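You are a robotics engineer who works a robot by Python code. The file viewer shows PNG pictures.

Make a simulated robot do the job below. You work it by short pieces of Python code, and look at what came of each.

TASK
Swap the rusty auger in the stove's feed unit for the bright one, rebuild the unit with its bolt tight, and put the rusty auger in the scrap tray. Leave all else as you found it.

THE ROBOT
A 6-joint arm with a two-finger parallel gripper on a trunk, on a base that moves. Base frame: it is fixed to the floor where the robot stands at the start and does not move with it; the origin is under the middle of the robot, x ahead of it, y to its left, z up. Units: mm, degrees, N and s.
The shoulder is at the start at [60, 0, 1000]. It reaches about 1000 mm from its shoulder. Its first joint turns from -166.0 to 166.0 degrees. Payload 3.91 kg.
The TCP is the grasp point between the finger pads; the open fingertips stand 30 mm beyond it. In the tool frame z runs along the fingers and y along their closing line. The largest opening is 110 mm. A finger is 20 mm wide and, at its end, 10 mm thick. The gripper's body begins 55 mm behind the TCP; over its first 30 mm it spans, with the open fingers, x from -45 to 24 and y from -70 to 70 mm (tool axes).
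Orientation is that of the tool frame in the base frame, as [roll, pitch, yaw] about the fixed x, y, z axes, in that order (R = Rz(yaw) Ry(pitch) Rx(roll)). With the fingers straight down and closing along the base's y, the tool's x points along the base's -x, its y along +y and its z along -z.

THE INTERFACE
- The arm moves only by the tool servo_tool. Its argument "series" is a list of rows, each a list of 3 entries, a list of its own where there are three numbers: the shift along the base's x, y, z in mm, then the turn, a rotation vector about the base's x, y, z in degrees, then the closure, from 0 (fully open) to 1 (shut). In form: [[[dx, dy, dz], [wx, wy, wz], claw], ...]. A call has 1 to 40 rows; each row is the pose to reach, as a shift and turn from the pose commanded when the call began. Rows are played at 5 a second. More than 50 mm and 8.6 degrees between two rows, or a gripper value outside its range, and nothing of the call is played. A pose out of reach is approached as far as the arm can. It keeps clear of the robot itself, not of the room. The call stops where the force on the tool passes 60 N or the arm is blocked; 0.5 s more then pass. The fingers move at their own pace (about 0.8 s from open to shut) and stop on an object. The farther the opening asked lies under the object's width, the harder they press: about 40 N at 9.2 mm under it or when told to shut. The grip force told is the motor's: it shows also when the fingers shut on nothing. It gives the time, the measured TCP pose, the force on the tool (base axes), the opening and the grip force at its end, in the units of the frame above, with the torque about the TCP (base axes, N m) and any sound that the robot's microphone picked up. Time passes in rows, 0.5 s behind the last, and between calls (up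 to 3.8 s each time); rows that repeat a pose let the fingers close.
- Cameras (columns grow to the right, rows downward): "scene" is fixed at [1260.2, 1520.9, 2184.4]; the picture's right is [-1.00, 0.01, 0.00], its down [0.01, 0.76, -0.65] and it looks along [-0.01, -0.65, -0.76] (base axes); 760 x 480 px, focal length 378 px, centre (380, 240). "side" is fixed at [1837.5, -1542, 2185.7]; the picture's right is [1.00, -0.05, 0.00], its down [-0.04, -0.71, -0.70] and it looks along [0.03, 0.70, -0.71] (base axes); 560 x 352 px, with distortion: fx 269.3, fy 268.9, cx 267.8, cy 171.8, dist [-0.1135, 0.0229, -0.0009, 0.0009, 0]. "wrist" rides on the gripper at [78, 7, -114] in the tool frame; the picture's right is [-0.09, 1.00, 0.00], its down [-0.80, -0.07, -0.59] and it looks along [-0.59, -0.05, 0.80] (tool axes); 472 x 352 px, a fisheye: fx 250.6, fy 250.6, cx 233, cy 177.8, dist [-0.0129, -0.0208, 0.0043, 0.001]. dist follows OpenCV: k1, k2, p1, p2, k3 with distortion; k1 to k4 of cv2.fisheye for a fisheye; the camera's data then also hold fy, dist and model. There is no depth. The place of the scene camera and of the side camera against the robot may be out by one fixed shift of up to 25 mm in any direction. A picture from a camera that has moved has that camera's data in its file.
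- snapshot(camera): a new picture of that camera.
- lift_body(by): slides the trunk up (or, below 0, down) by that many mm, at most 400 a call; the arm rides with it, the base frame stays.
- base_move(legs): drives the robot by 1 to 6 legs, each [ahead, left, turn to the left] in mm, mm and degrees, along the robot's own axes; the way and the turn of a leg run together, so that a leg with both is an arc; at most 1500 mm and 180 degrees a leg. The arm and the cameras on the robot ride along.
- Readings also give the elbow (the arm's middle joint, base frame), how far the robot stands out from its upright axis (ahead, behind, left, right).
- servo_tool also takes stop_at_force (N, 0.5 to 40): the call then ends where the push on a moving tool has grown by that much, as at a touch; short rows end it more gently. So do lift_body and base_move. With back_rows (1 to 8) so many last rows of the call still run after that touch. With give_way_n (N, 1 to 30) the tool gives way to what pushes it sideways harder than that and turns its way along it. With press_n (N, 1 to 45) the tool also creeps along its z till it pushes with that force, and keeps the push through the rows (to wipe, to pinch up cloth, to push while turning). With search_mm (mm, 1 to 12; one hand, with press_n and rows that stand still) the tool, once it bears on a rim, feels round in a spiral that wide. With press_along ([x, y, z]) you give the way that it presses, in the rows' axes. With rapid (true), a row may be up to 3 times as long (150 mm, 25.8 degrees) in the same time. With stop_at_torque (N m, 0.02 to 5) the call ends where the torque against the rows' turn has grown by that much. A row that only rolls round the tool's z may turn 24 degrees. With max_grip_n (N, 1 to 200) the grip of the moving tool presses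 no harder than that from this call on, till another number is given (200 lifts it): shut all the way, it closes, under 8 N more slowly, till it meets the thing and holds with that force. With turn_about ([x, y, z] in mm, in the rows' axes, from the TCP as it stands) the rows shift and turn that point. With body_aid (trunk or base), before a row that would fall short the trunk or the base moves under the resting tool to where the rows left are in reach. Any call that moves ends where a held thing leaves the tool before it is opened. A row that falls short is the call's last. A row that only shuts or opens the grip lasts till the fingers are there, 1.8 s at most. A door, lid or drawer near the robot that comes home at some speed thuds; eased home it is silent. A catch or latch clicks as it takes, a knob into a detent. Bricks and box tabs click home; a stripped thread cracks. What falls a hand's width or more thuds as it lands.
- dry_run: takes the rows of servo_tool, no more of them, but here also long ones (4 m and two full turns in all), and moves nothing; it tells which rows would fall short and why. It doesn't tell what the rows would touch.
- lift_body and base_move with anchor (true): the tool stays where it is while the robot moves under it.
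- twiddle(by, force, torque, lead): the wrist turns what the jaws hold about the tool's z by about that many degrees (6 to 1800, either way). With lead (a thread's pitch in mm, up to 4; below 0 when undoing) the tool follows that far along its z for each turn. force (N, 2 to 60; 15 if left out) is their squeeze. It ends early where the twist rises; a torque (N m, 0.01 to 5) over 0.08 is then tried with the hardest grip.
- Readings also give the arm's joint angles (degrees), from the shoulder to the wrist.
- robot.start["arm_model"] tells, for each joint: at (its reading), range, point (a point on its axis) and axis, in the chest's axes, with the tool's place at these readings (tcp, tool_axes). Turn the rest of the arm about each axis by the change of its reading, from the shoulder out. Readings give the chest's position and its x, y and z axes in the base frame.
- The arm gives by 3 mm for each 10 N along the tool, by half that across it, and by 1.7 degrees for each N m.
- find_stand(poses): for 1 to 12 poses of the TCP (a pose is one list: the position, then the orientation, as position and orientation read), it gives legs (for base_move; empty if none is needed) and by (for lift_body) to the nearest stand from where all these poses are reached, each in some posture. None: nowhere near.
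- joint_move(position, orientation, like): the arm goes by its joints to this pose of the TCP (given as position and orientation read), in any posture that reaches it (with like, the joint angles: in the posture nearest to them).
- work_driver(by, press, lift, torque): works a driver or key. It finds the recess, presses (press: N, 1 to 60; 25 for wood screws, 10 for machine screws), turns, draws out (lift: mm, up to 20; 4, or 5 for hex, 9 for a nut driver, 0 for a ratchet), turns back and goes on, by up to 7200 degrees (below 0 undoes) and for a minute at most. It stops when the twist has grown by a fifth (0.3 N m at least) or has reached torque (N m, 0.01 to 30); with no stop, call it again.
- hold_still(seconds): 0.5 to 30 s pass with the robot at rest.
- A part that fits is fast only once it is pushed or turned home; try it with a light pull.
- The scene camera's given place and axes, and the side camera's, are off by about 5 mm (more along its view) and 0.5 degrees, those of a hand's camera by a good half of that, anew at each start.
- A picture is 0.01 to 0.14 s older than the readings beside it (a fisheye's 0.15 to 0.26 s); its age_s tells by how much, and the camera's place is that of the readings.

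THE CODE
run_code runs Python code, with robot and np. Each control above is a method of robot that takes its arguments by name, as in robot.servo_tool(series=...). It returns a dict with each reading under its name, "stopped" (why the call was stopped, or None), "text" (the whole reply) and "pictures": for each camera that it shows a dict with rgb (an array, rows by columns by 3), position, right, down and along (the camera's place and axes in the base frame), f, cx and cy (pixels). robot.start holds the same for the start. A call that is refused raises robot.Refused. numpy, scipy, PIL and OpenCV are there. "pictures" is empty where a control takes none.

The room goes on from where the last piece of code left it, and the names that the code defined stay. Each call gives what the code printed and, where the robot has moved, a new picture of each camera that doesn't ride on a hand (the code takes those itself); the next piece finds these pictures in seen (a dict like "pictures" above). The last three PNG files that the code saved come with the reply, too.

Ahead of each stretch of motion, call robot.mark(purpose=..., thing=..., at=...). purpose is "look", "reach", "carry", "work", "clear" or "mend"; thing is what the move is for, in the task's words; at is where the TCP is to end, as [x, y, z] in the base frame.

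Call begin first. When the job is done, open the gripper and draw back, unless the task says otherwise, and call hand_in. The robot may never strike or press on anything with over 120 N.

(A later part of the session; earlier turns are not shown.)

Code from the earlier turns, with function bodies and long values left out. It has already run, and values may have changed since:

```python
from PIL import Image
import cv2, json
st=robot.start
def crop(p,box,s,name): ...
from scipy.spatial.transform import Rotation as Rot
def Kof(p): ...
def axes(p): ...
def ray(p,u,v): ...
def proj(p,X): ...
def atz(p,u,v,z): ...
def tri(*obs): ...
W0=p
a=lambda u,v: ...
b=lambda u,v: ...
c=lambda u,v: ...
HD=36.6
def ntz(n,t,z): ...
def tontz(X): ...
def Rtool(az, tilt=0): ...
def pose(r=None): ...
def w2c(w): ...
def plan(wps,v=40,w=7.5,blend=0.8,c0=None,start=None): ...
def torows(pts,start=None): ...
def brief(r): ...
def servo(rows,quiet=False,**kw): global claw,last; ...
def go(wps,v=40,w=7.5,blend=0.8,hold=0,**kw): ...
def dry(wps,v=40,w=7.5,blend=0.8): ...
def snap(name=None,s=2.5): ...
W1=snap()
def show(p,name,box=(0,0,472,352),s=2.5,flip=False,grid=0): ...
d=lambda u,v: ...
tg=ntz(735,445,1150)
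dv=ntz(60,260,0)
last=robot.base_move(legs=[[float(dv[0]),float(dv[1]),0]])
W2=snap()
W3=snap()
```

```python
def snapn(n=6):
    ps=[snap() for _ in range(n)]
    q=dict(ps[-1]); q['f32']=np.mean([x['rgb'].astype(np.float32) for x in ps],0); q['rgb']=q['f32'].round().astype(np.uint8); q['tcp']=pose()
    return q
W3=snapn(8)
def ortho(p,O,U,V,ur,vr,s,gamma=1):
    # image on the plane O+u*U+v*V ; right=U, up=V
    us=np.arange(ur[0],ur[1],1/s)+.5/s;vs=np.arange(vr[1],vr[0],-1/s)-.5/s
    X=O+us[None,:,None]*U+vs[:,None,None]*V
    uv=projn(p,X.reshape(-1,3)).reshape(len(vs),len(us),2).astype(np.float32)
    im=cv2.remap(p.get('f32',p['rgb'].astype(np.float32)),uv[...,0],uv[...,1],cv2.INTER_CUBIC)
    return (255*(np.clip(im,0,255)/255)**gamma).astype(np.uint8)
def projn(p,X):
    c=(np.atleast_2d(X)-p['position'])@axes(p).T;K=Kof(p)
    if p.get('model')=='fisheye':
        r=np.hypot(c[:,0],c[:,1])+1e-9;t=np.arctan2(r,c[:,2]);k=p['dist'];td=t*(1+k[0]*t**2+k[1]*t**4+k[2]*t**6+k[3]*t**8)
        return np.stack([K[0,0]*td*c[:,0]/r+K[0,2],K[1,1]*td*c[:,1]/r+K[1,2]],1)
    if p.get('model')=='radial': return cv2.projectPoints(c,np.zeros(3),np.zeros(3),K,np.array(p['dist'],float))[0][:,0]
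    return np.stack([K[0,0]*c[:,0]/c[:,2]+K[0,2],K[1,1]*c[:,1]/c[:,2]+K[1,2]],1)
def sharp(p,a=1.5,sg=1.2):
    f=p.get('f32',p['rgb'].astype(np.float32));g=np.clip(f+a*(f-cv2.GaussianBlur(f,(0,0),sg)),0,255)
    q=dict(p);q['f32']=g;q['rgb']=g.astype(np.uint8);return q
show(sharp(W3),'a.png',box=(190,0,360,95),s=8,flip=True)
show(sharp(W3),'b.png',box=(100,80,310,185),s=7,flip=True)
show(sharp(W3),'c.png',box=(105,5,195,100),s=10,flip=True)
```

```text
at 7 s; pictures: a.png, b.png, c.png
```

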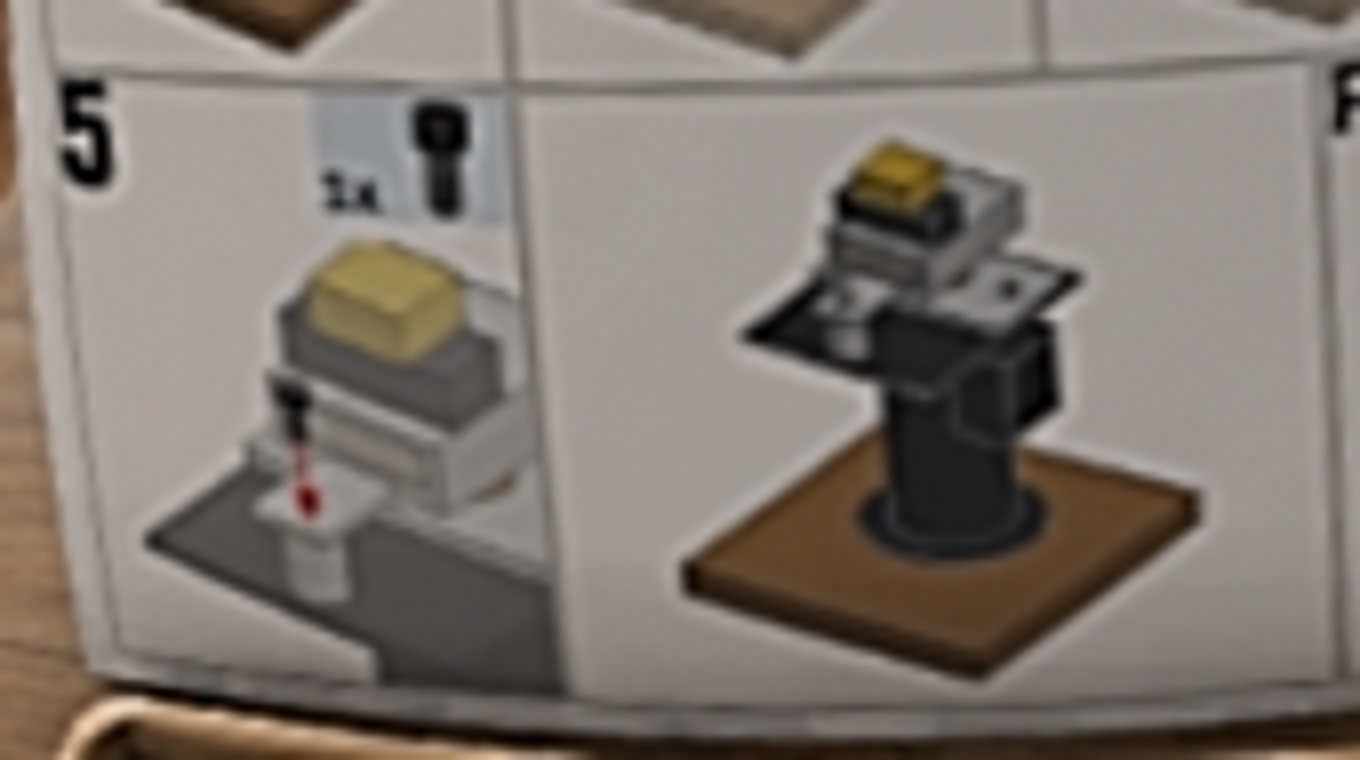

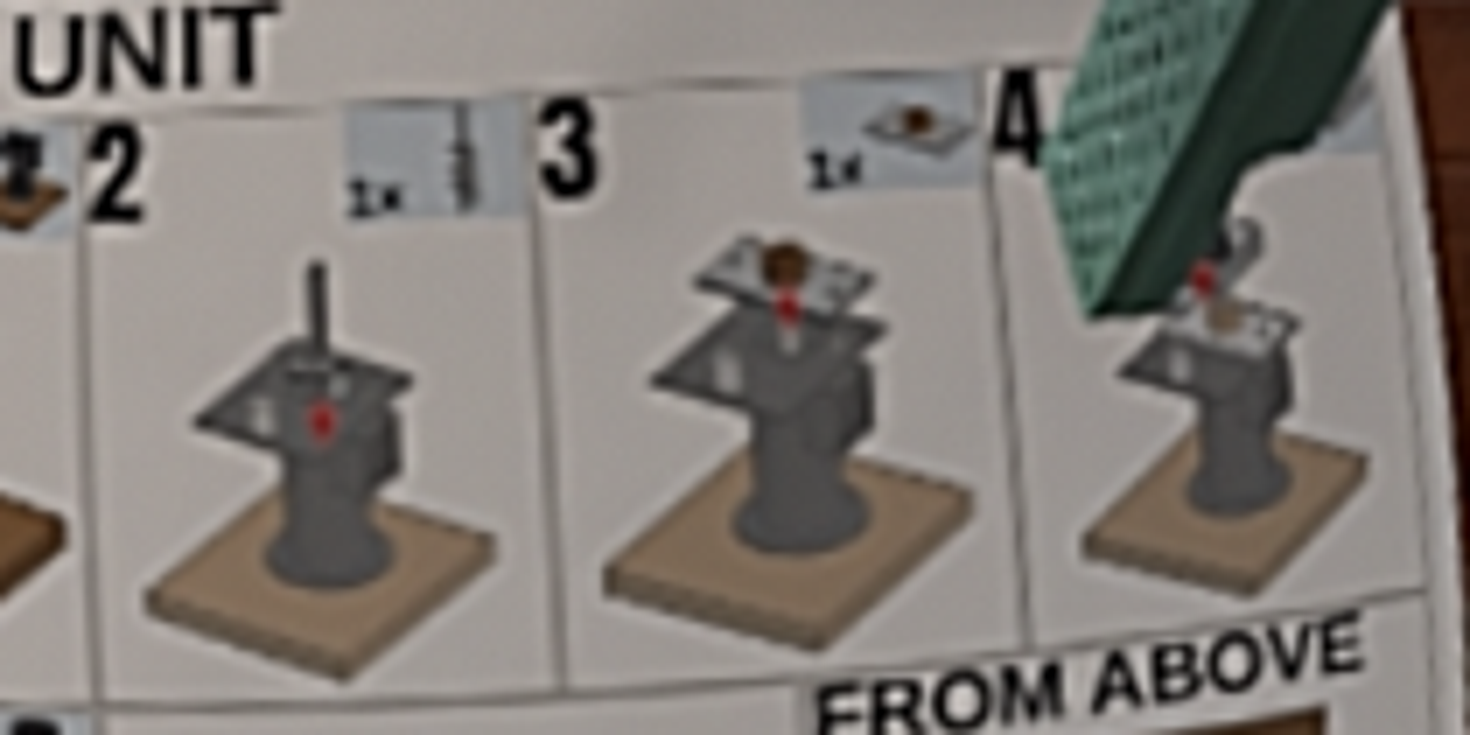

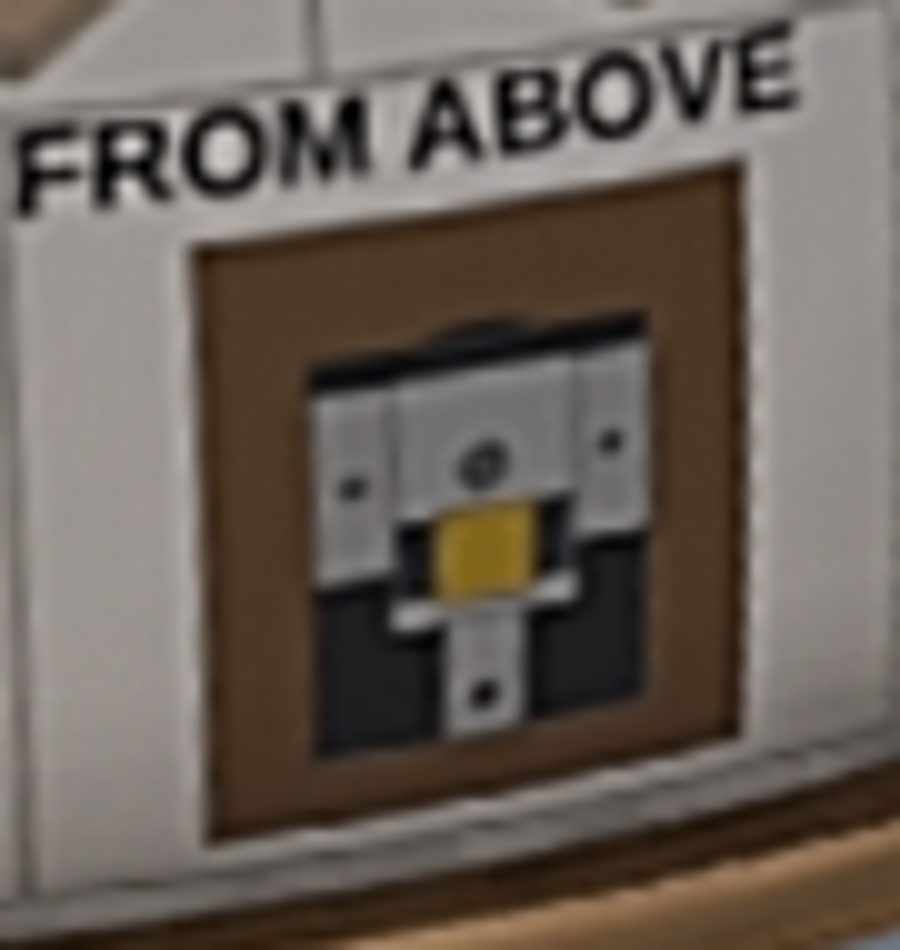

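```python
show(sharp(W2,.7),'a.png',box=(40,0,200,125),s=8,flip=True,grid=10)
show(sharp(W1,.7),'b.png',box=(250,35,380,165),s=8,flip=True,grid=10)
show(sharp(W0,.7),'c.png',box=(345,55,425,125),s=12,grid=10)
```

```text
at 7 s; pictures: a.png, b.png, c.png
```

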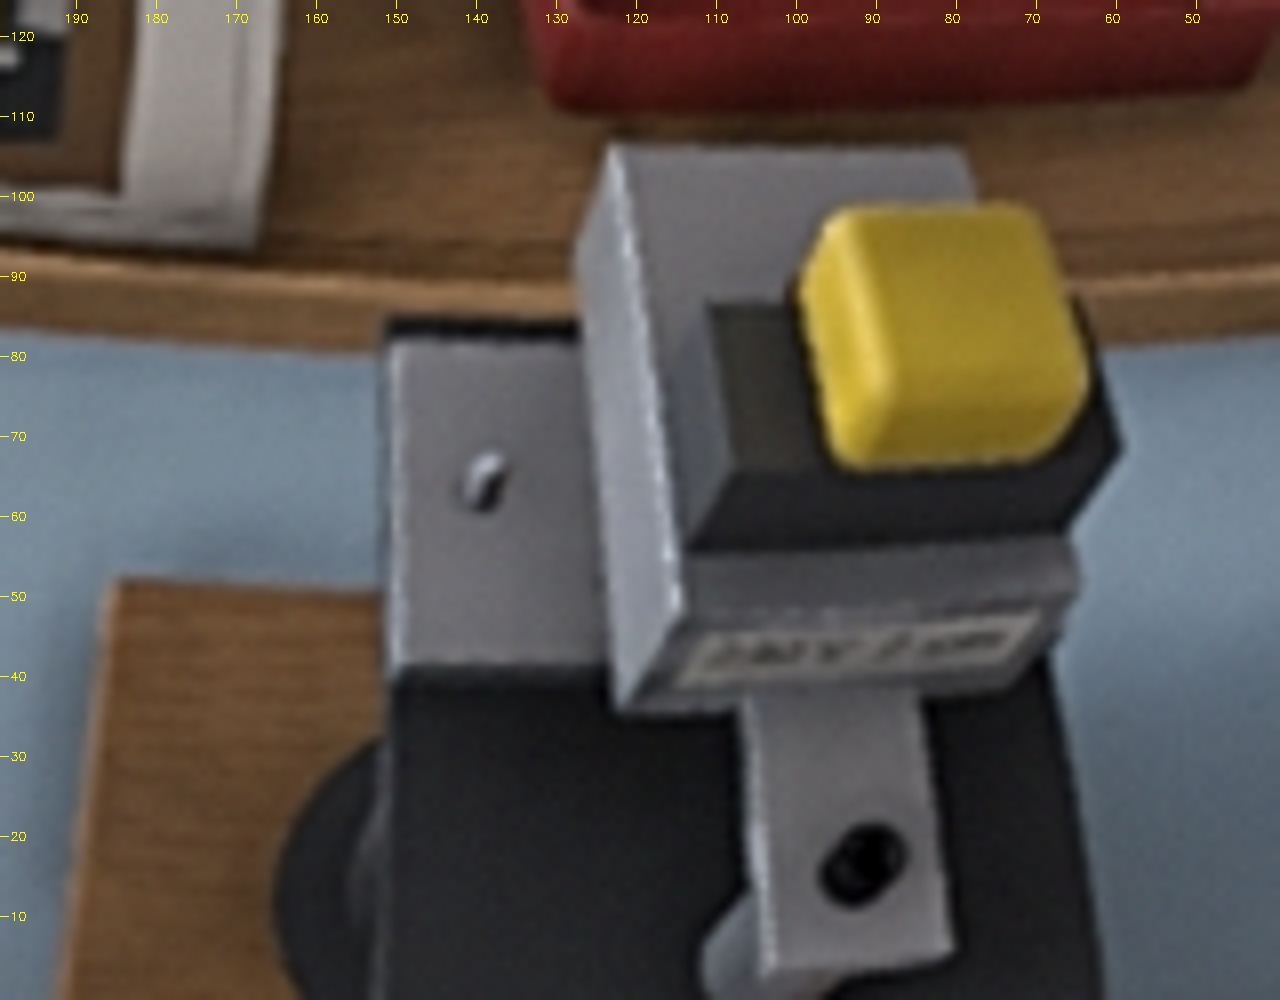

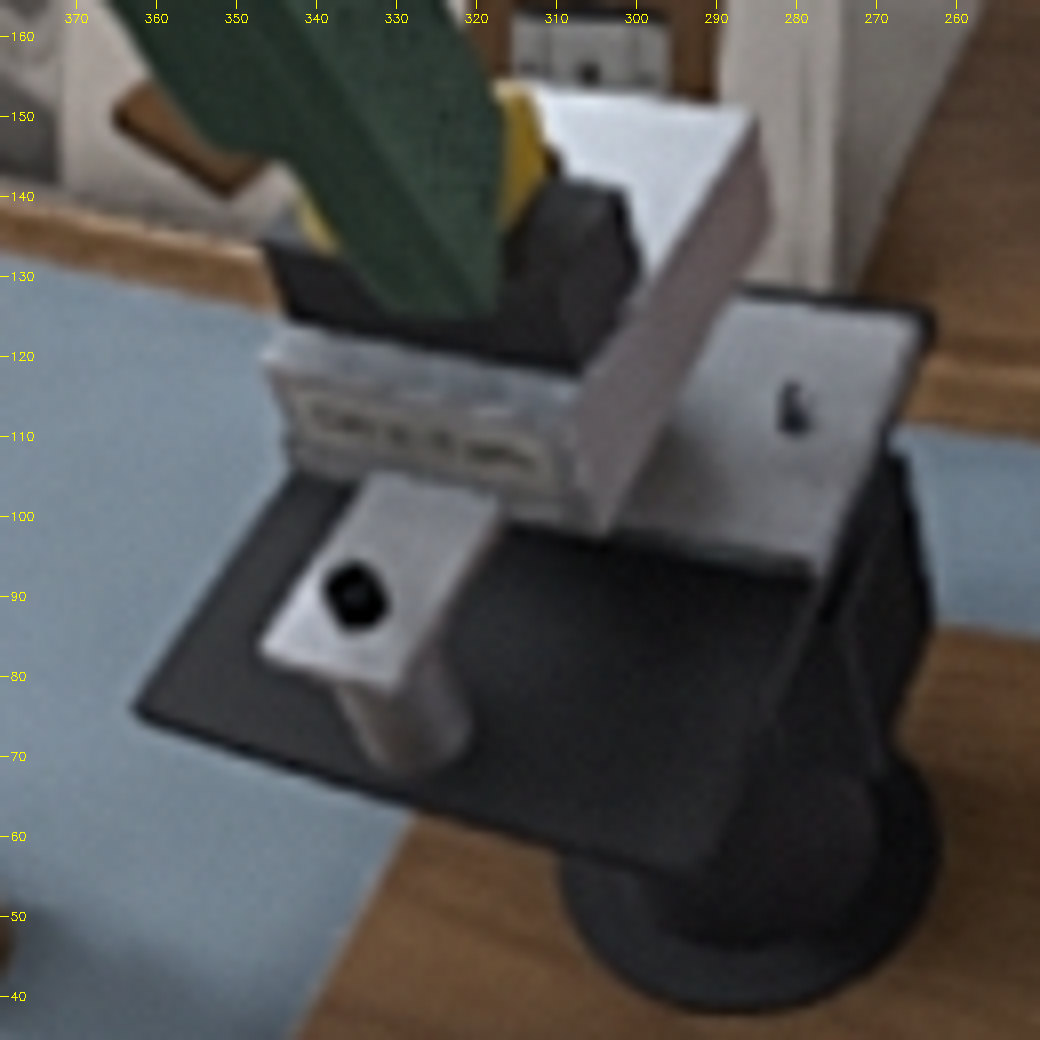

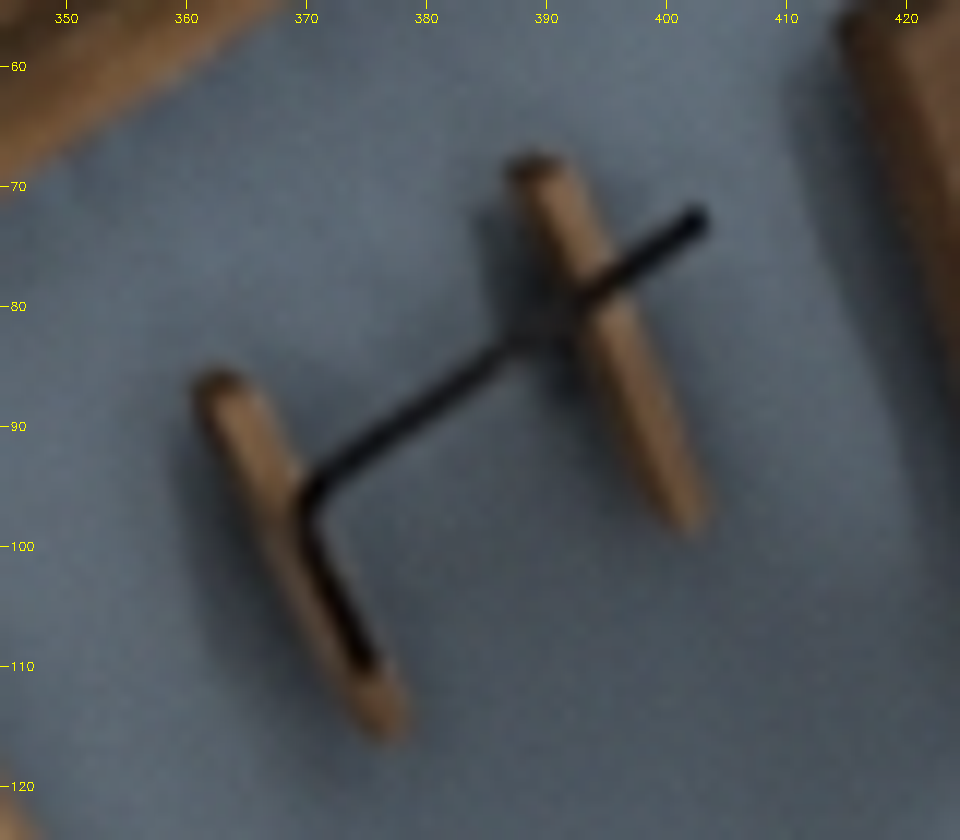

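```python
def pix(p,box,s,flip=False):
    def f(x,y):
        if flip: return (p,box[2]-x/s-.5,box[3]-y/s-.5)
        return (p,box[0]+x/s-.5,box[1]+y/s-.5)
    return f
e2=pix(W2,(40,0,200,125),8,True); e1=pix(W1,(250,35,380,165),8,True); e0=pix(W0,(345,55,425,125),12)
f2=pix(W2,(0,0,472,352),3,True)
def rep(dct):
    out={}
    for n,o in dct.items():
        X,e=tri(*o);print(f'{n:10s}',X,tontz(X),e);out[n]=X
    return out
M=rep(dict(bolt=(e2(863,866),e1(356,596)),tabL=(e2(764,968),e1(260,648)),tabR=(e2(955,948),e1(397,686)),
 gbFL=(e2(680,612),e1(262,355)),gbFR=(e2(1080,578),e1(574,413)),gbBR=(e2(962,148),e1(753,110)),gbFRb=(e2(1012,690),e1(606,535)),
 statFRb=(e2(1066,532),e1(580,372)),statFR=(e2(1124,446),e1(556,280)),statFL=(e2(733,474),e1(258,240)),
 holder=(f2(428,797),d(1189,372)),aug=(f2(478,972),d(1313,360)),trayc=(f2(1330,787),d(390,325)),trayc2=(f2(393,716),d(1190,425)),
 rest1=(e0(392,735),d(492,42)),rest2=(e0(692,530),d(619,52)),keytip=(e0(372,672),d(491,19))))
```

```text
bolt       [ 333.4  487.  1037.1] [ 558.02  192.19 1037.1 ] [0.4, 0.4]
tabL       [ 316.7  490.5 1033.7] [ 546.7   204.96 1033.7 ] [0.2, 0.2]
tabR       [ 330.9  469.8 1034.4] [ 545.76  179.87 1034.4 ] [0.4, 0.4]
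gbFL       [ 339.9  525.7 1054.9] [ 586.31  219.38 1054.9 ] [0.6, 0.6]
gbFR       [ 373.7  481.3 1053.9] [ 586.98  163.59 1053.9 ] [0.7, 0.7]
gbBR       [ 435.   524.8 1055.7] [ 662.12  161.96 1055.7 ] [0.8, 0.8]
gbFRb      [ 372.   479.1 1030.6] [ 584.3   162.83 1030.6 ] [0.6, 0.6]
statFRb    [ 378.   486.2 1055.8] [ 593.35  164.96 1055.8 ] [1.0, 1.0]
statFR     [ 378.4  486.4 1073. ] [ 593.79  164.88 1073.  ] [1.2, 1.2]
statFL     [ 346.6  528.8 1072.7] [ 593.54  217.88 1072.7 ] [0.6, 0.6]
holder     [256.5 896.2 859.1] [740.26 566.55 859.1 ] [0.0, 0.0]
aug        [ 204.8  641.3 1045.2] [ 546.78  392.74 1045.2 ] [0.5, 0.5]
trayc      [703.6 386.4 861.5] [ 795.24 -109.3   861.5 ] [4.1, 4.1]
trayc2     [ 273.1 1002.2  851.9] [816.79 641.75 851.9 ] [0.4, 0.4]
rest1      [488.7 318.7 839.1] [582.35 -35.52 839.1 ] [0.8, 0.8]
rest2      [449.3 379.4 835.3] [586.91  36.71 835.3 ] [0.1, 0.1]
keytip     [474.4 308.  846. ] [564.49 -35.58 846.  ] [0.5, 0.5]
at 7 s; pictures: none, as the robot has not moved
```

```python
tg=ntz(535,262,1075)
wp=[(ntz(570,300,1150),Rtool(HD+65,5),w2c(40)),(tg,Rtool(HD+90,-12),w2c(24))]
dry(wp)
q=dict(W3)
def camat(P,R,base=None):
    q=dict(base or W3);P0,R0=W3['tcp'];D=R*R0.inv()
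    q['position']=P+D.apply(W3['position']-P0)
    for k in('right','down','along'): q[k]=D.apply(W3[k])
    return q
q=camat(tg,Rtool(HD+90,-12));print(tontz(q['position']),proj(q,M['bolt']),proj(q,ntz(634,190,1055)))
P0,R0=W3['tcp']
print(R0.inv().apply(W3['position']-P0),[R0.inv().apply(W3[k]).round(4).tolist() for k in('right','down','along')])
def draw(p,name,box,s,pts=(),lines=(),flip=False,gamma=1,grid=10):
    f=p.get('f32',p['rgb'].astype(np.float32))[box[1]:box[3],box[0]:box[2]]
    im=cv2.resize(f,None,fx=s,fy=s,interpolation=cv2.INTER_CUBIC);im=(255*(np.clip(im,0,255)/255)**gamma).astype(np.uint8)
    if flip: im=im[::-1,::-1].copy()
    def tp(uv):
        x=(uv[...,0]+.5-box[0])*s;y=(uv[...,1]+.5-box[1])*s
        if flip: x=im.shape[1]-x;y=im.shape[0]-y
        return np.stack([x,y],-1).round().astype(np.int32)
    for X in pts: cv2.drawMarker(im,tuple(int(v) for v in tp(projn(p,X))[0]),(255,0,0),cv2.MARKER_CROSS,9,1)
    for L in lines:
        L=np.array(L);L=np.concatenate([np.linspace(L[i],L[i+1],6) for i in range(len(L)-1)])
        cv2.polylines(im,[tp(projn(p,L))],False,(0,255,0),1,cv2.LINE_AA)
    if grid:
        for u in range((box[0]//grid+1)*grid,box[2],grid):
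            x=int(tp(np.array([u,0.]))[0]);cv2.line(im,(x,0),(x,8),(255,255,0),1);cv2.putText(im,str(u),(x-12,22),0,0.4,(255,255,0),1)
        for v in range((box[1]//grid+1)*grid,box[3],grid):
            y=int(tp(np.array([0.,v]))[1]);cv2.line(im,(0,y),(8,y),(255,255,0),1);cv2.putText(im,str(v),(10,y+4),0,0.4,(255,255,0),1)
    Image.fromarray(im).save(name)
ls=[]
for sg in(1,-1):
    ls.append([P0+R0.apply(v) for v in[(10,55*sg,-10),(10,55*sg,30),(-10,55*sg,30),(-10,55*sg,-10)]])
    ls.append([P0+R0.apply(v) for v in[(10,55*sg,30),(10,65*sg,30),(10,65*sg,10)]])
draw(W3,'a.png',(90,100,410,215),4.5,lines=ls)
```

```text
15 rows
every row is in reach
[ 529.19  209.02 1201.19] [190.37  50.95] [76.85 71.64]
[  78.05    5.81 -112.42] [[-0.088, 0.9961, -0.0007], [-0.8015, -0.0711, -0.5937], [-0.5914, -0.0516, 0.8046]]
at 7 s; pictures: scene, side, a.png
```

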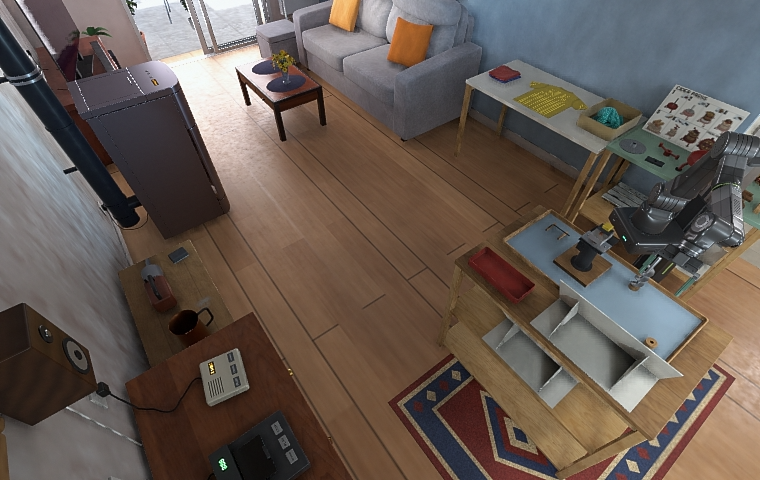

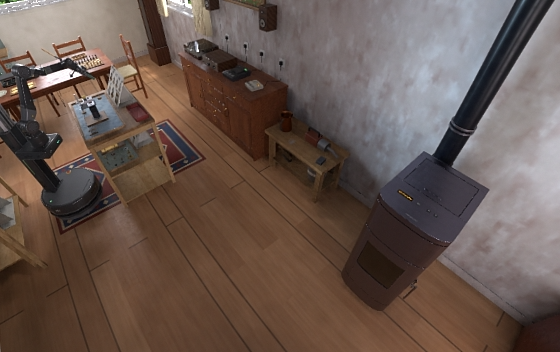

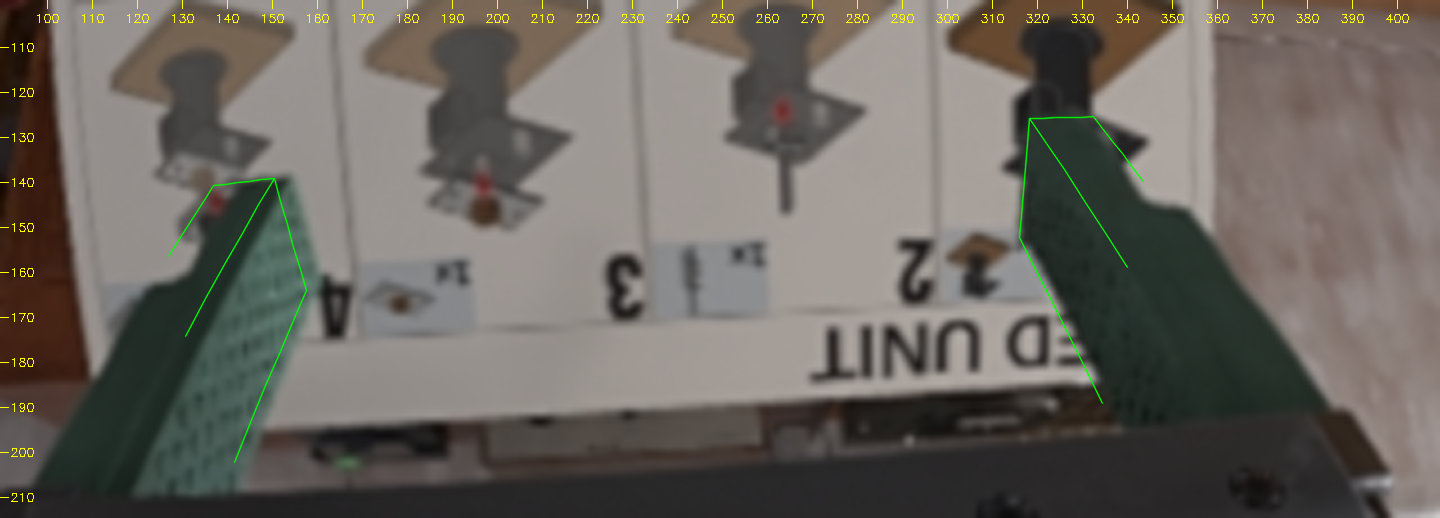

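```python
tg=ntz(545,255,1065)
robot.mark(purpose='look',thing='bolt',at=tg.tolist())
go([(ntz(575,300,1140),Rtool(HD+68,3),w2c(40)),(tg,Rtool(HD+90,-8),w2c(20))])
W4=snapn(16)
P0,R0=pose(st);print(R0.inv().apply(W0['position']-P0),[R0.inv().apply(W0[k]).round(4).tolist() for k in('right','down','along')])
P0,R0=pose();print(R0.inv().apply(W4['position']-P0),[R0.inv().apply(W4[k]).round(4).tolist() for k in('right','down','along')])
draw(W4,'a.png',(0,0,472,230),3,pts=[M['bolt']],grid=20)
u,v=proj(W4,M['bolt']).astype(int);bx=(u-20,max(v-20,0),u+20,v+20);print(bx)
draw(sharp(W4,1),'b.png',bx,22,gamma=.5)
```

```text
{'stopped': None, 'time_s': 10.7, 'position': [287.0, 530.0, 1064.0], 'orientation': [179.8, -7.7, -53.3], 'ft_force': [0.2, 0.2, 0.1], 'moment': [0.01, -0.01, -0.01], 'grip_width': 21.8, 'gripper_force': 0.0, 'joint angles': [-52.5, 21.2, 0.0, 87.8, -7.6, 73.4, -71.9]}
  | joints allow a turn about the tool's z of: [240.0, -100.0]
[  77.67    7.97 -112.35] [[-0.0899, 0.996, -0.0009], [-0.7986, -0.0726, -0.5973], [-0.5949, -0.053, 0.802]]
[  78.62    6.72 -114.88] [[-0.0864, 0.9963, -0.0009], [-0.7998, -0.0699, -0.5961], [-0.594, -0.0508, 0.8029]]
(np.int64(184), np.int64(35), np.int64(224), np.int64(75))
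at 11 s; pictures: scene, side, a.png, b.png
```

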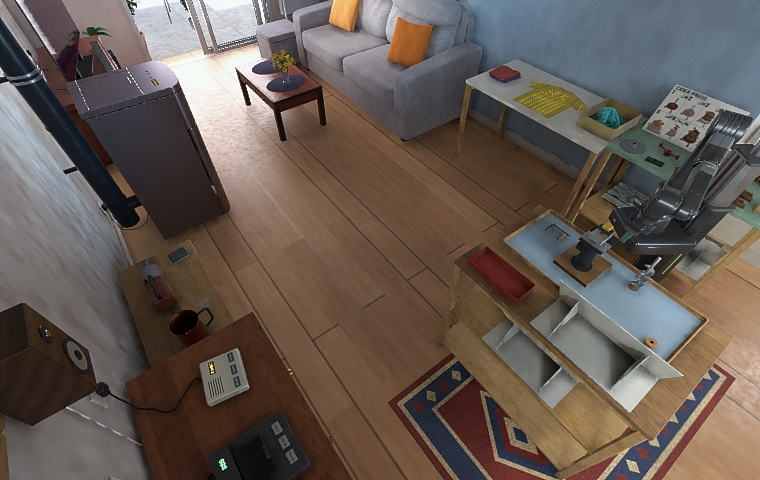

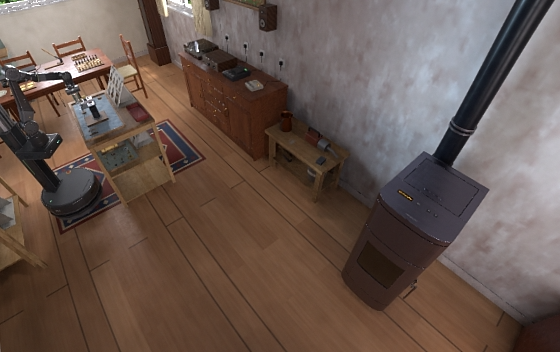

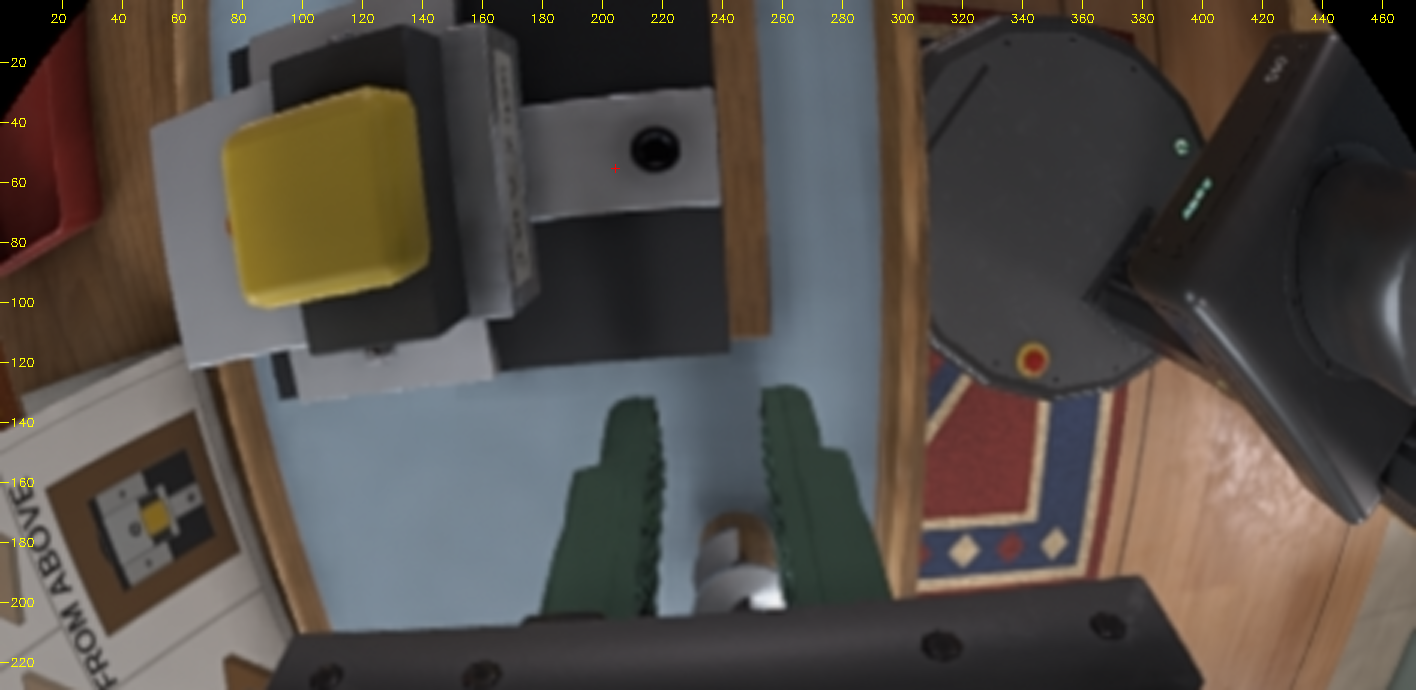

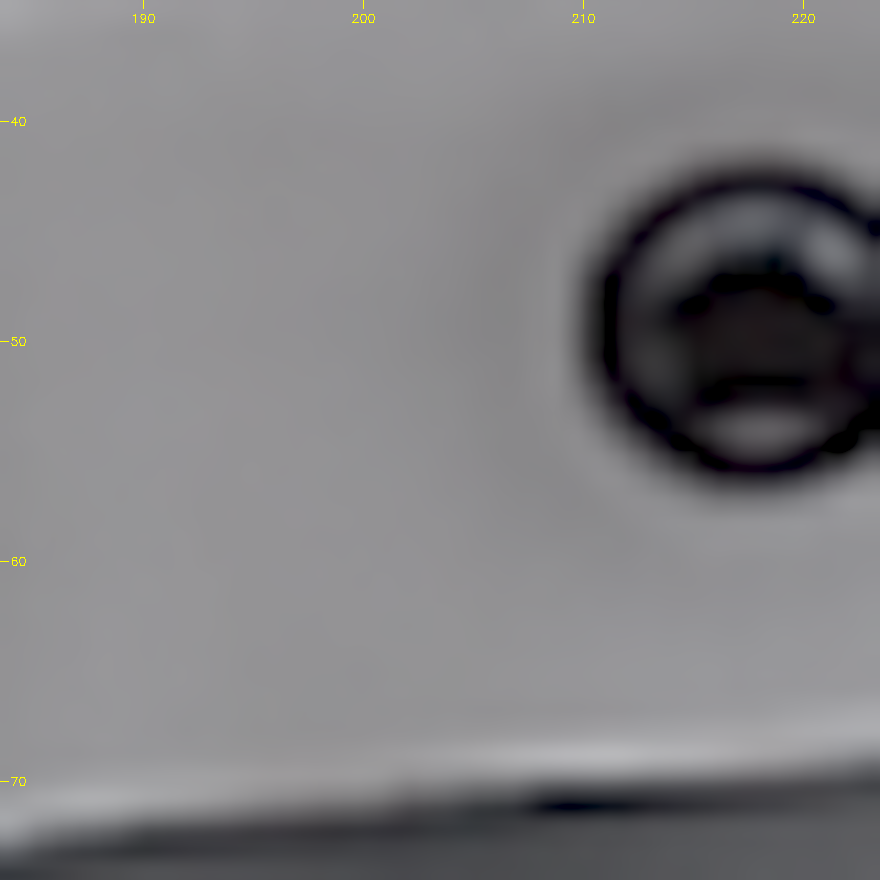

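```python
for i in range(3):
    r=robot.snapshot(camera='wrist');p=r['pictures']['wrist'];print(p['position'],p['along'].tolist(),[k for k in r],np.abs(p['rgb'].astype(float)-W4['f32']).mean())
draw(sharp(W4,.6),'a.png',(40,0,280,170),6,gamma=.75)
draw(W4,'b.png',(204,35,234,65),30,gamma=.45)
draw(sharp(W3,.6),'c.png',(0,0,472,220),3,gamma=.9,grid=20)
```

```text
[ 319.3  476.1 1188.4] [-0.249, 0.4144, -0.8754] ['stopped', 'text', 'taken', 'pictures'] 1.0764955149348356
[ 319.3  476.1 1188.4] [-0.249, 0.4144, -0.8754] ['stopped', 'text', 'taken', 'pictures'] 1.0100722114551233
[ 319.3  476.1 1188.4] [-0.249, 0.4144, -0.8754] ['stopped', 'text', 'taken', 'pictures'] 1.5421911865610554
at 11 s; pictures: a.png, b.png, c.png
```

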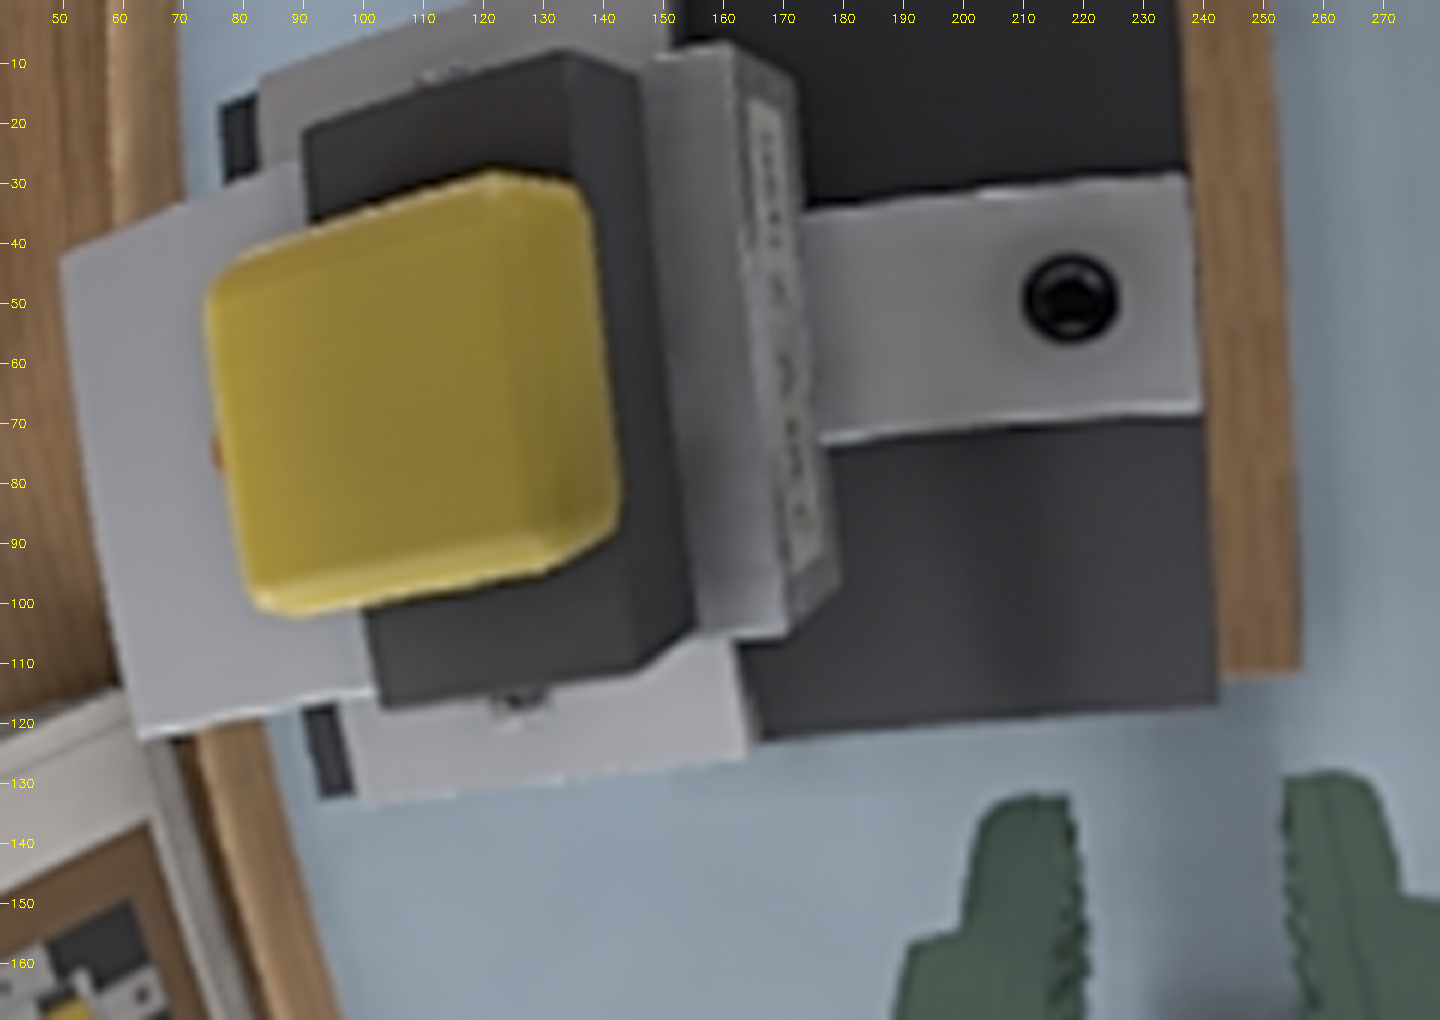

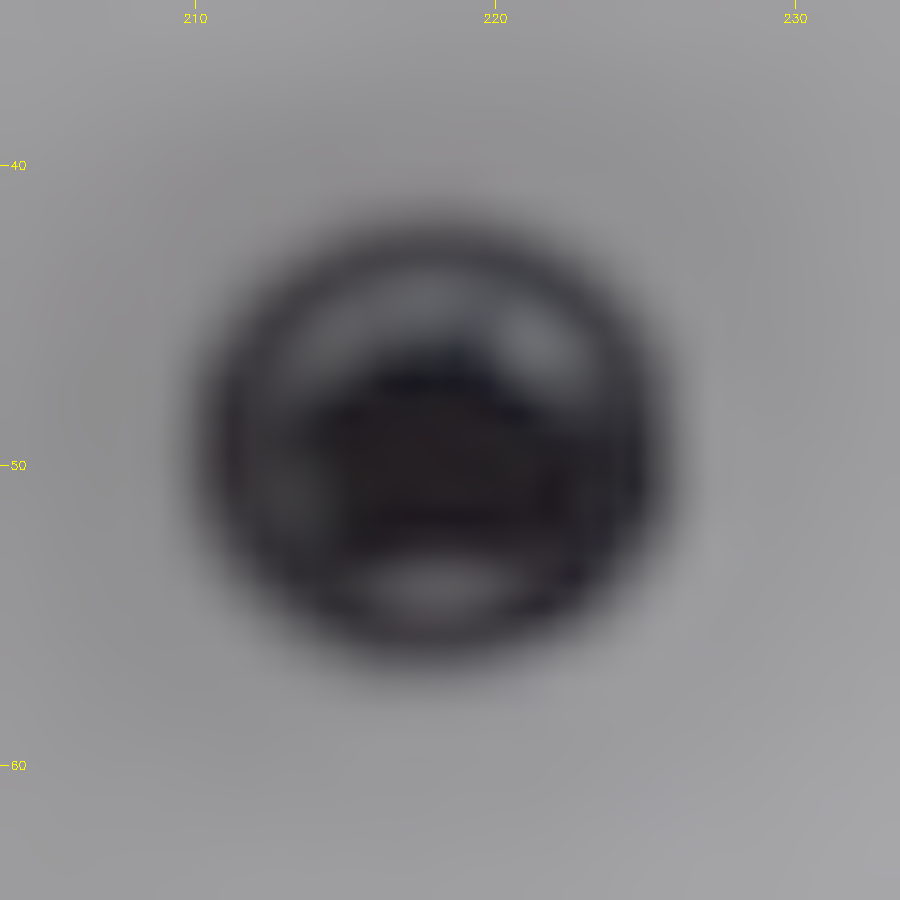

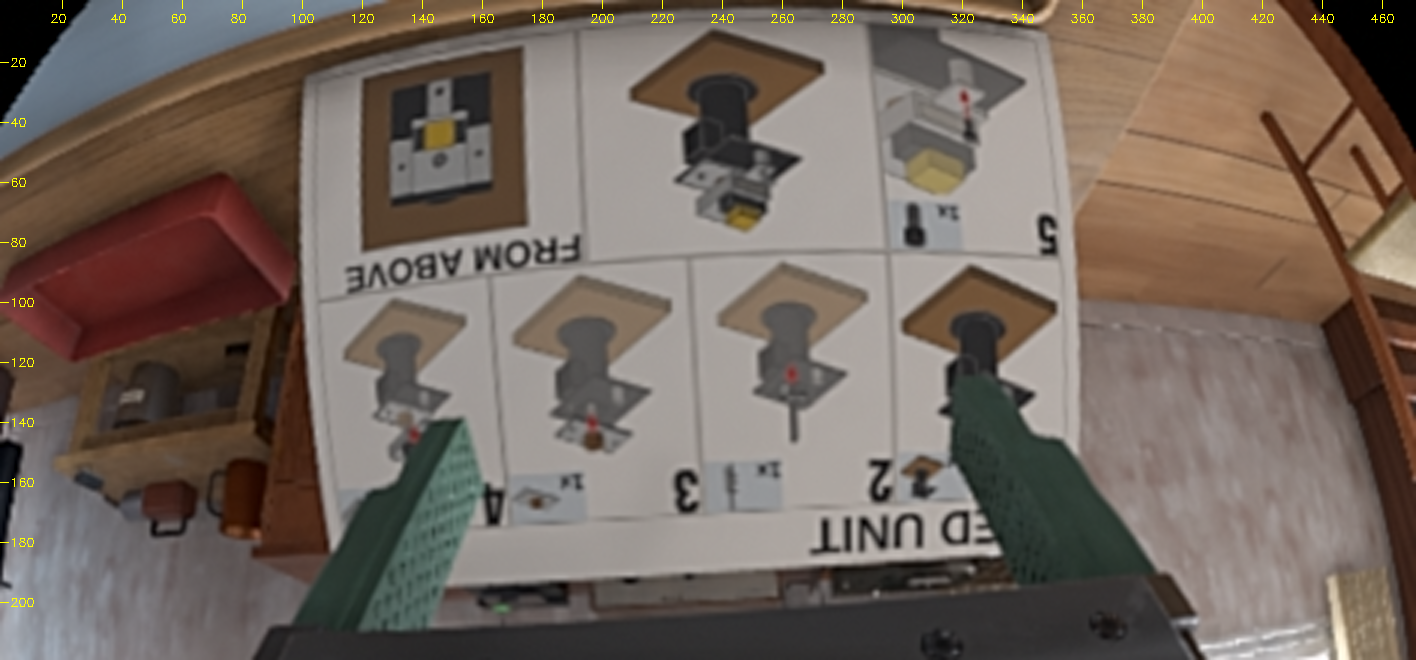

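```python
from scipy.optimize import least_squares
CT=np.array([78.,7,-113.7]); 
A_=np.array([[-0.088,0.9961,-0.0008],[-0.8006,-0.0712,-0.5949],[-0.5926,-0.0518,0.8038]]);U_,_,V_=np.linalg.svd(A_);CR=Rot.from_matrix((U_@V_).T) # cam->tool
def toolof(p):
    p=p.get('raw',p)
    U_,_,V_=np.linalg.svd(axes(p));Rc=Rot.from_matrix((U_@V_).T);R=Rc*CR.inv()
    return p['position']-R.apply(CT),R
for n,p in dict(W0=W0,W1=W1,W2=W2,W3=W3,W4=W4).items():
    P,R=toolof(p);print(n,P,tontz(P),R.as_euler('xyz',degrees=True))
print('cmd diffs',ntz(735,445,1150)-[274.8,605.5,1179.7],toolof(W3)[0]-toolof(W2)[0],ntz(545,255,1065)-[324.1,793.7,1149.3],toolof(W4)[0]-toolof(W3)[0])
e4=pix(W4,(40,0,280,170),6);f4=pix(W4,(0,0,472,230),3);f3=pix(W3,(0,0,472,220),3)
OBS=dict(bolt=[e2(863,866),e1(356,596),e4(1071,299)],tabL=[e2(764,968),e1(260,648),e4(1202,413)],tabR=[e2(955,948),e1(397,686),e4(1187,174)],
 gbFL=[e2(680,612),e1(262,355),e4(787,636)],gbFR=[e2(1080,578),e1(574,413),e4(729,43)],gbBR=[e2(962,148),e1(753,110),e4(61,259)],gbBL=[e2(614,144),e4(138,741)],gbFRb=[e2(1012,690),e1(606,535),e4(795,83)],gbFLb=[e2(620,714),e4(841,587)],
 statFRb=[e2(1066,532),e1(580,372),e4(642,76)],statFR=[e2(1124,446),e1(556,280),e4(566,49)],statFL=[e2(733,474),e1(258,240),e4(637,671)],statBL=[e2(708,304),e4(381,709)],statFLb=[e2(688,550),e4(700,630)],statBR=[e1(620,190),e4(302,130)],
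 plBL=[e2(391,341),e4(358,806)],plFL=[e2(394,664),e4(750,760)],plBR=[e1(920,316),e4(258,80)],flFL=[e1(132,708),e4(1219,705)],flBL=[e2(385,317),e4(318,799)],flBR=[e1(936,312),e4(218,105)],
 holder=[f2(428,797),d(1189,372)],aug=[f2(478,972),d(1313,360)],baseFL=[d(1045,68),e4(1302,673)],baseBR=[c(879,255),d(699,246)],
 sh1=[f2(862,753),f3(362,79),f4(194,411)],sh2=[f2(735,741),f3(523,47),f4(240,551)],sh3=[f2(743,604),f3(527,223),f4(108,636),d(964,517)],sh4=[f2(872,612),f3(363,250),f4(47,490),d(868,514)],
 rest1=[e0(392,735),d(492,42)],rest2=[e0(692,530),d(619,52)],keytip=[e0(372,672),d(491,19)])
# finger corners in the tool frame: (point, pixel)
FING=[((10,55,30),(317.5,125.3)),((10,-55,30),(153.5,139)),((-10,55,30),(316,152)),((-10,-55,30),(161,163)),((10,10.9,30),(253.3,128.5)),((10,-10.9,30),(217.7,131.8))]
PRE=[id(W0),id(W1)]
def camfrom(P,R,x,base):
    q=dict(base);Rc=(R*CR*Rot.from_rotvec(np.radians(x[3:6]))).as_matrix()
    q['position']=P+R.apply(CT+x[:3]);q['right'],q['down'],q['along']=Rc.T;q['raw']=base.get('raw',base);q['P']=P;q['R']=R
    return q
def BA(OBS,sp=0.7,sr=0.15,spx=0.5,verbose=True,showp=None):
    pics=[]
    for o in OBS.values():
        for p,_,_ in o:
            if not any(p is q for q in pics): pics.append(p)
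    idx={id(p):i for i,p in enumerate(pics)};names=list(OBS);tp=[toolof(p) for p in pics]
    X0=np.array([tri(*OBS[n])[0] for n in names]);npic=len(pics)
    per=[([j for j,n in enumerate(names) for o in OBS[n] if o[0] is p],np.array([o[1:] for n in names for o in OBS[n] if o[0] is p])) for p in pics]
    def cams(x):
        out=[]
        for i,p in enumerate(pics):
            P,R=tp[i];dd=x[10+6*i:16+6*i];P=P+dd[:3];R=Rot.from_rotvec(np.radians(dd[3:]))*R
            if id(p) in PRE:
                B=Rot.from_euler('z',x[8],degrees=True);P=B.apply(P)+[x[6],x[7],0];R=B*R
            out.append(camfrom(P,R,x,p))
        return out
    def res(x):
        X=x[10+6*npic:].reshape(-1,3);r=[x[:3]/3,x[3:6]/.3,x[6:8]/10,x[8:9]/.5,x[9:10]/1.0]
        r.append((x[10:10+6*npic].reshape(-1,6)/([sp]*3+[sr]*3)).ravel())
        q=camfrom(np.zeros(3),Rot.identity(),x,pics[0])
        FP=np.array([f[0] for f in FING],float);FP[:,1]-=np.sign(FP[:,1])*x[9]
        r.append(((projn(q,FP)-[f[1] for f in FING])/[.7,1.5]).ravel())
        for q,(js,uv) in zip(cams(x),per): r.append(((projn(q,X[js])-uv)/spx).ravel())
        return np.concatenate(r)
    s=least_squares(res,np.r_[np.zeros(10+6*npic),X0.ravel()],loss='soft_l1',f_scale=2)
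    x=s.x;X=x[10+6*npic:].reshape(-1,3);cs=cams(x);sd=np.sqrt(np.diag(np.linalg.pinv(s.jac.T@s.jac)))
    if verbose:
        print('cam',x[:6],'sd',sd[:6],'base',x[6:9],'fing',x[9],'cost',s.cost,len(s.fun)-len(x));print(x[10:10+6*npic].reshape(-1,6))
        for j,n in enumerate(names):
            if showp is None or n in showp: print(f'{n:8s}',tontz(X[j]),[round(float(np.linalg.norm(proj(cs[idx[id(p)]],X[j])-[u,v])),1) for p,u,v in OBS[n]])
    return x[:6],dict(zip(names,X)),{id(p):c_ for p,c_ in zip(pics,cs)}
CX,PT,CS=BA(OBS)
```

```text
W0 [ 387.36   39.71 1139.19] [ 334.65 -199.07 1139.19] [ 179.91    0.07 -179.91]
W1 [ 383.15  356.77 1179.44] [ 520.31   57.97 1179.44] [ 179.92   24.34 -128.63]
W2 [ 275.49  605.82 1178.3 ] [ 582.37  322.11 1178.3 ] [ 179.99   24.26 -128.61]
W3 [ 325.37  793.22 1148.07] [ 734.15  442.81 1148.07] [-179.8    37.62 -140.39]
W4 [ 287.28  529.89 1065.35] [ 546.57  254.12 1065.35] [179.79  -7.61 -53.2 ]
cmd diffs [ 49.95 189.98 -29.7 ] [ 49.88 187.4  -30.23] [ -38.6  -264.04  -84.3 ] [ -38.09 -263.33  -82.72]
cam [ 1.45 -3.29 -3.98  0.38  0.25  0.12] sd [0.73 0.59 0.98 0.18 0.18 0.14] base [-3.55  4.8  -0.38] fing -0.49447870978524494 cost 34.987447146354306 76
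[[ 0.07 -1.32  1.2  -0.11 -0.11 -0.08]
 [-0.19  0.02 -0.72 -0.06  0.06  0.03]
 [-0.1   1.04 -0.57 -0.13  0.08  0.13]
 [ 0.17  0.    0.16  0.08 -0.06 -0.12]
 [ 0.05  0.1   0.1   0.02 -0.02  0.01]]
bolt     [ 552.8   188.57 1042.46] [0.2, 0.4, 0.3]
tabL     [ 541.29  201.25 1039.59] [0.4, 0.2, 0.2]
tabR     [ 540.67  176.53 1040.04] [0.0, 0.3, 0.1]
gbFL     [ 580.46  215.94 1060.12] [0.1, 0.5, 0.2]
gbFR     [ 579.55  160.37 1059.83] [1.3, 0.8, 0.8]
gbBR     [ 655.76  159.18 1059.83] [0.1, 0.1, 0.1]
gbBL     [ 656.98  214.2  1059.78] [0.0, 0.0]
gbFRb    [ 578.9   160.42 1035.73] [0.6, 0.2, 0.4]
gbFLb    [ 580.16  215.83 1036.23] [0.2, 0.1]
statFRb  [ 587.11  161.93 1060.87] [0.3, 0.5, 0.2]
statFR   [ 587.63  161.8  1077.81] [0.3, 0.7, 0.2]
statFL   [ 588.74  214.09 1076.96] [0.4, 0.3, 0.3]
statBL   [ 613.33  213.34 1077.31] [0.3, 0.1]
statFLb  [ 588.21  214.19 1061.25] [0.3, 0.1]
statBR   [ 612.3   161.29 1077.04] [0.9, 0.4]
plBL     [ 658.47  237.87 1014.42] [0.3, 0.2]
plFL     [ 600.03  239.47 1014.89] [0.0, 0.0]
plBR     [ 655.22  134.87 1016.11] [0.6, 0.3]
flFL     [ 541.11  239.55 1010.77] [0.5, 0.2]
flBL     [ 668.69  237.25 1008.55] [0.6, 0.4]
flBR     [ 665.44  134.59 1010.06] [0.5, 0.3]
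holder   [733.2  561.02 863.62] [0.1, 0.1]
aug      [ 542.46  387.76 1049.88] [0.1, 0.3]
baseFL   [519.84 271.11 866.12] [0.1, 0.1]
baseBR   [703.97 104.08 859.42] [1.4, 0.8]
sh1      [833.75 271.49 857.  ] [0.3, 0.2, 0.1]
sh2      [835.62 362.6  855.05] [0.3, 0.1, 0.1]
sh3      [884.73 362.86 943.22] [0.2, 0.1, 0.4, 0.5]
sh4      [884.88 272.64 944.16] [0.1, 0.1, 0.3, 0.5]
rest1    [572.3  -33.99 852.14] [0.0, 0.0]
rest2    [575.92  36.2  850.79] [0.4, 0.3]
keytip   [555.   -33.96 858.78] [0.1, 0.1]
at 11 s; pictures: none, as the robot has not moved
```

```python
def cal(p):
    P,R=toolof(p);return camfrom(P,R,CX,p)
def here(p=None):
    # mean of the move's reading and the picture's reading
    global last
    p=p or snap();P1,R1=toolof(p);P0,R0=pose()
    return (P0+P1)/2,Rot.concatenate([R0,R1]).mean()
tg=ntz(515,18,925)
robot.mark(purpose='reach',thing='hex key',at=tg.tolist())
go([(ntz(500,200,1095),Rtool(HD+90,-6)),(ntz(505,45,1050),),(tg,Rtool(HD+90,-4))])
W5=snapn(16);q=cal(W5)
draw(q,'a.png',(0,0,472,230),3,pts=[PT['keytip'],PT['rest1'],PT['rest2']],grid=20)
draw(sharp(q,.6),'b.png',(120,20,300,200),6,gamma=.6)
```

```text
{'stopped': None, 'time_s': 13.8, 'position': [403.0, 321.3, 925.3], 'orientation': [179.7, -4.2, -53.4], 'ft_force': [0.4, 0.9, 0.4], 'moment': [-0.02, 0.01, 0.02], 'grip_width': 21.8, 'gripper_force': 0.1, 'joint angles': [-19.8, 33.1, 0.0, 96.3, -5.4, 49.7, -103.2]}
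  | joints allow a turn about the tool's z of: [270.0, -70.0]
at 14 s; pictures: scene, side, a.png, b.png
```

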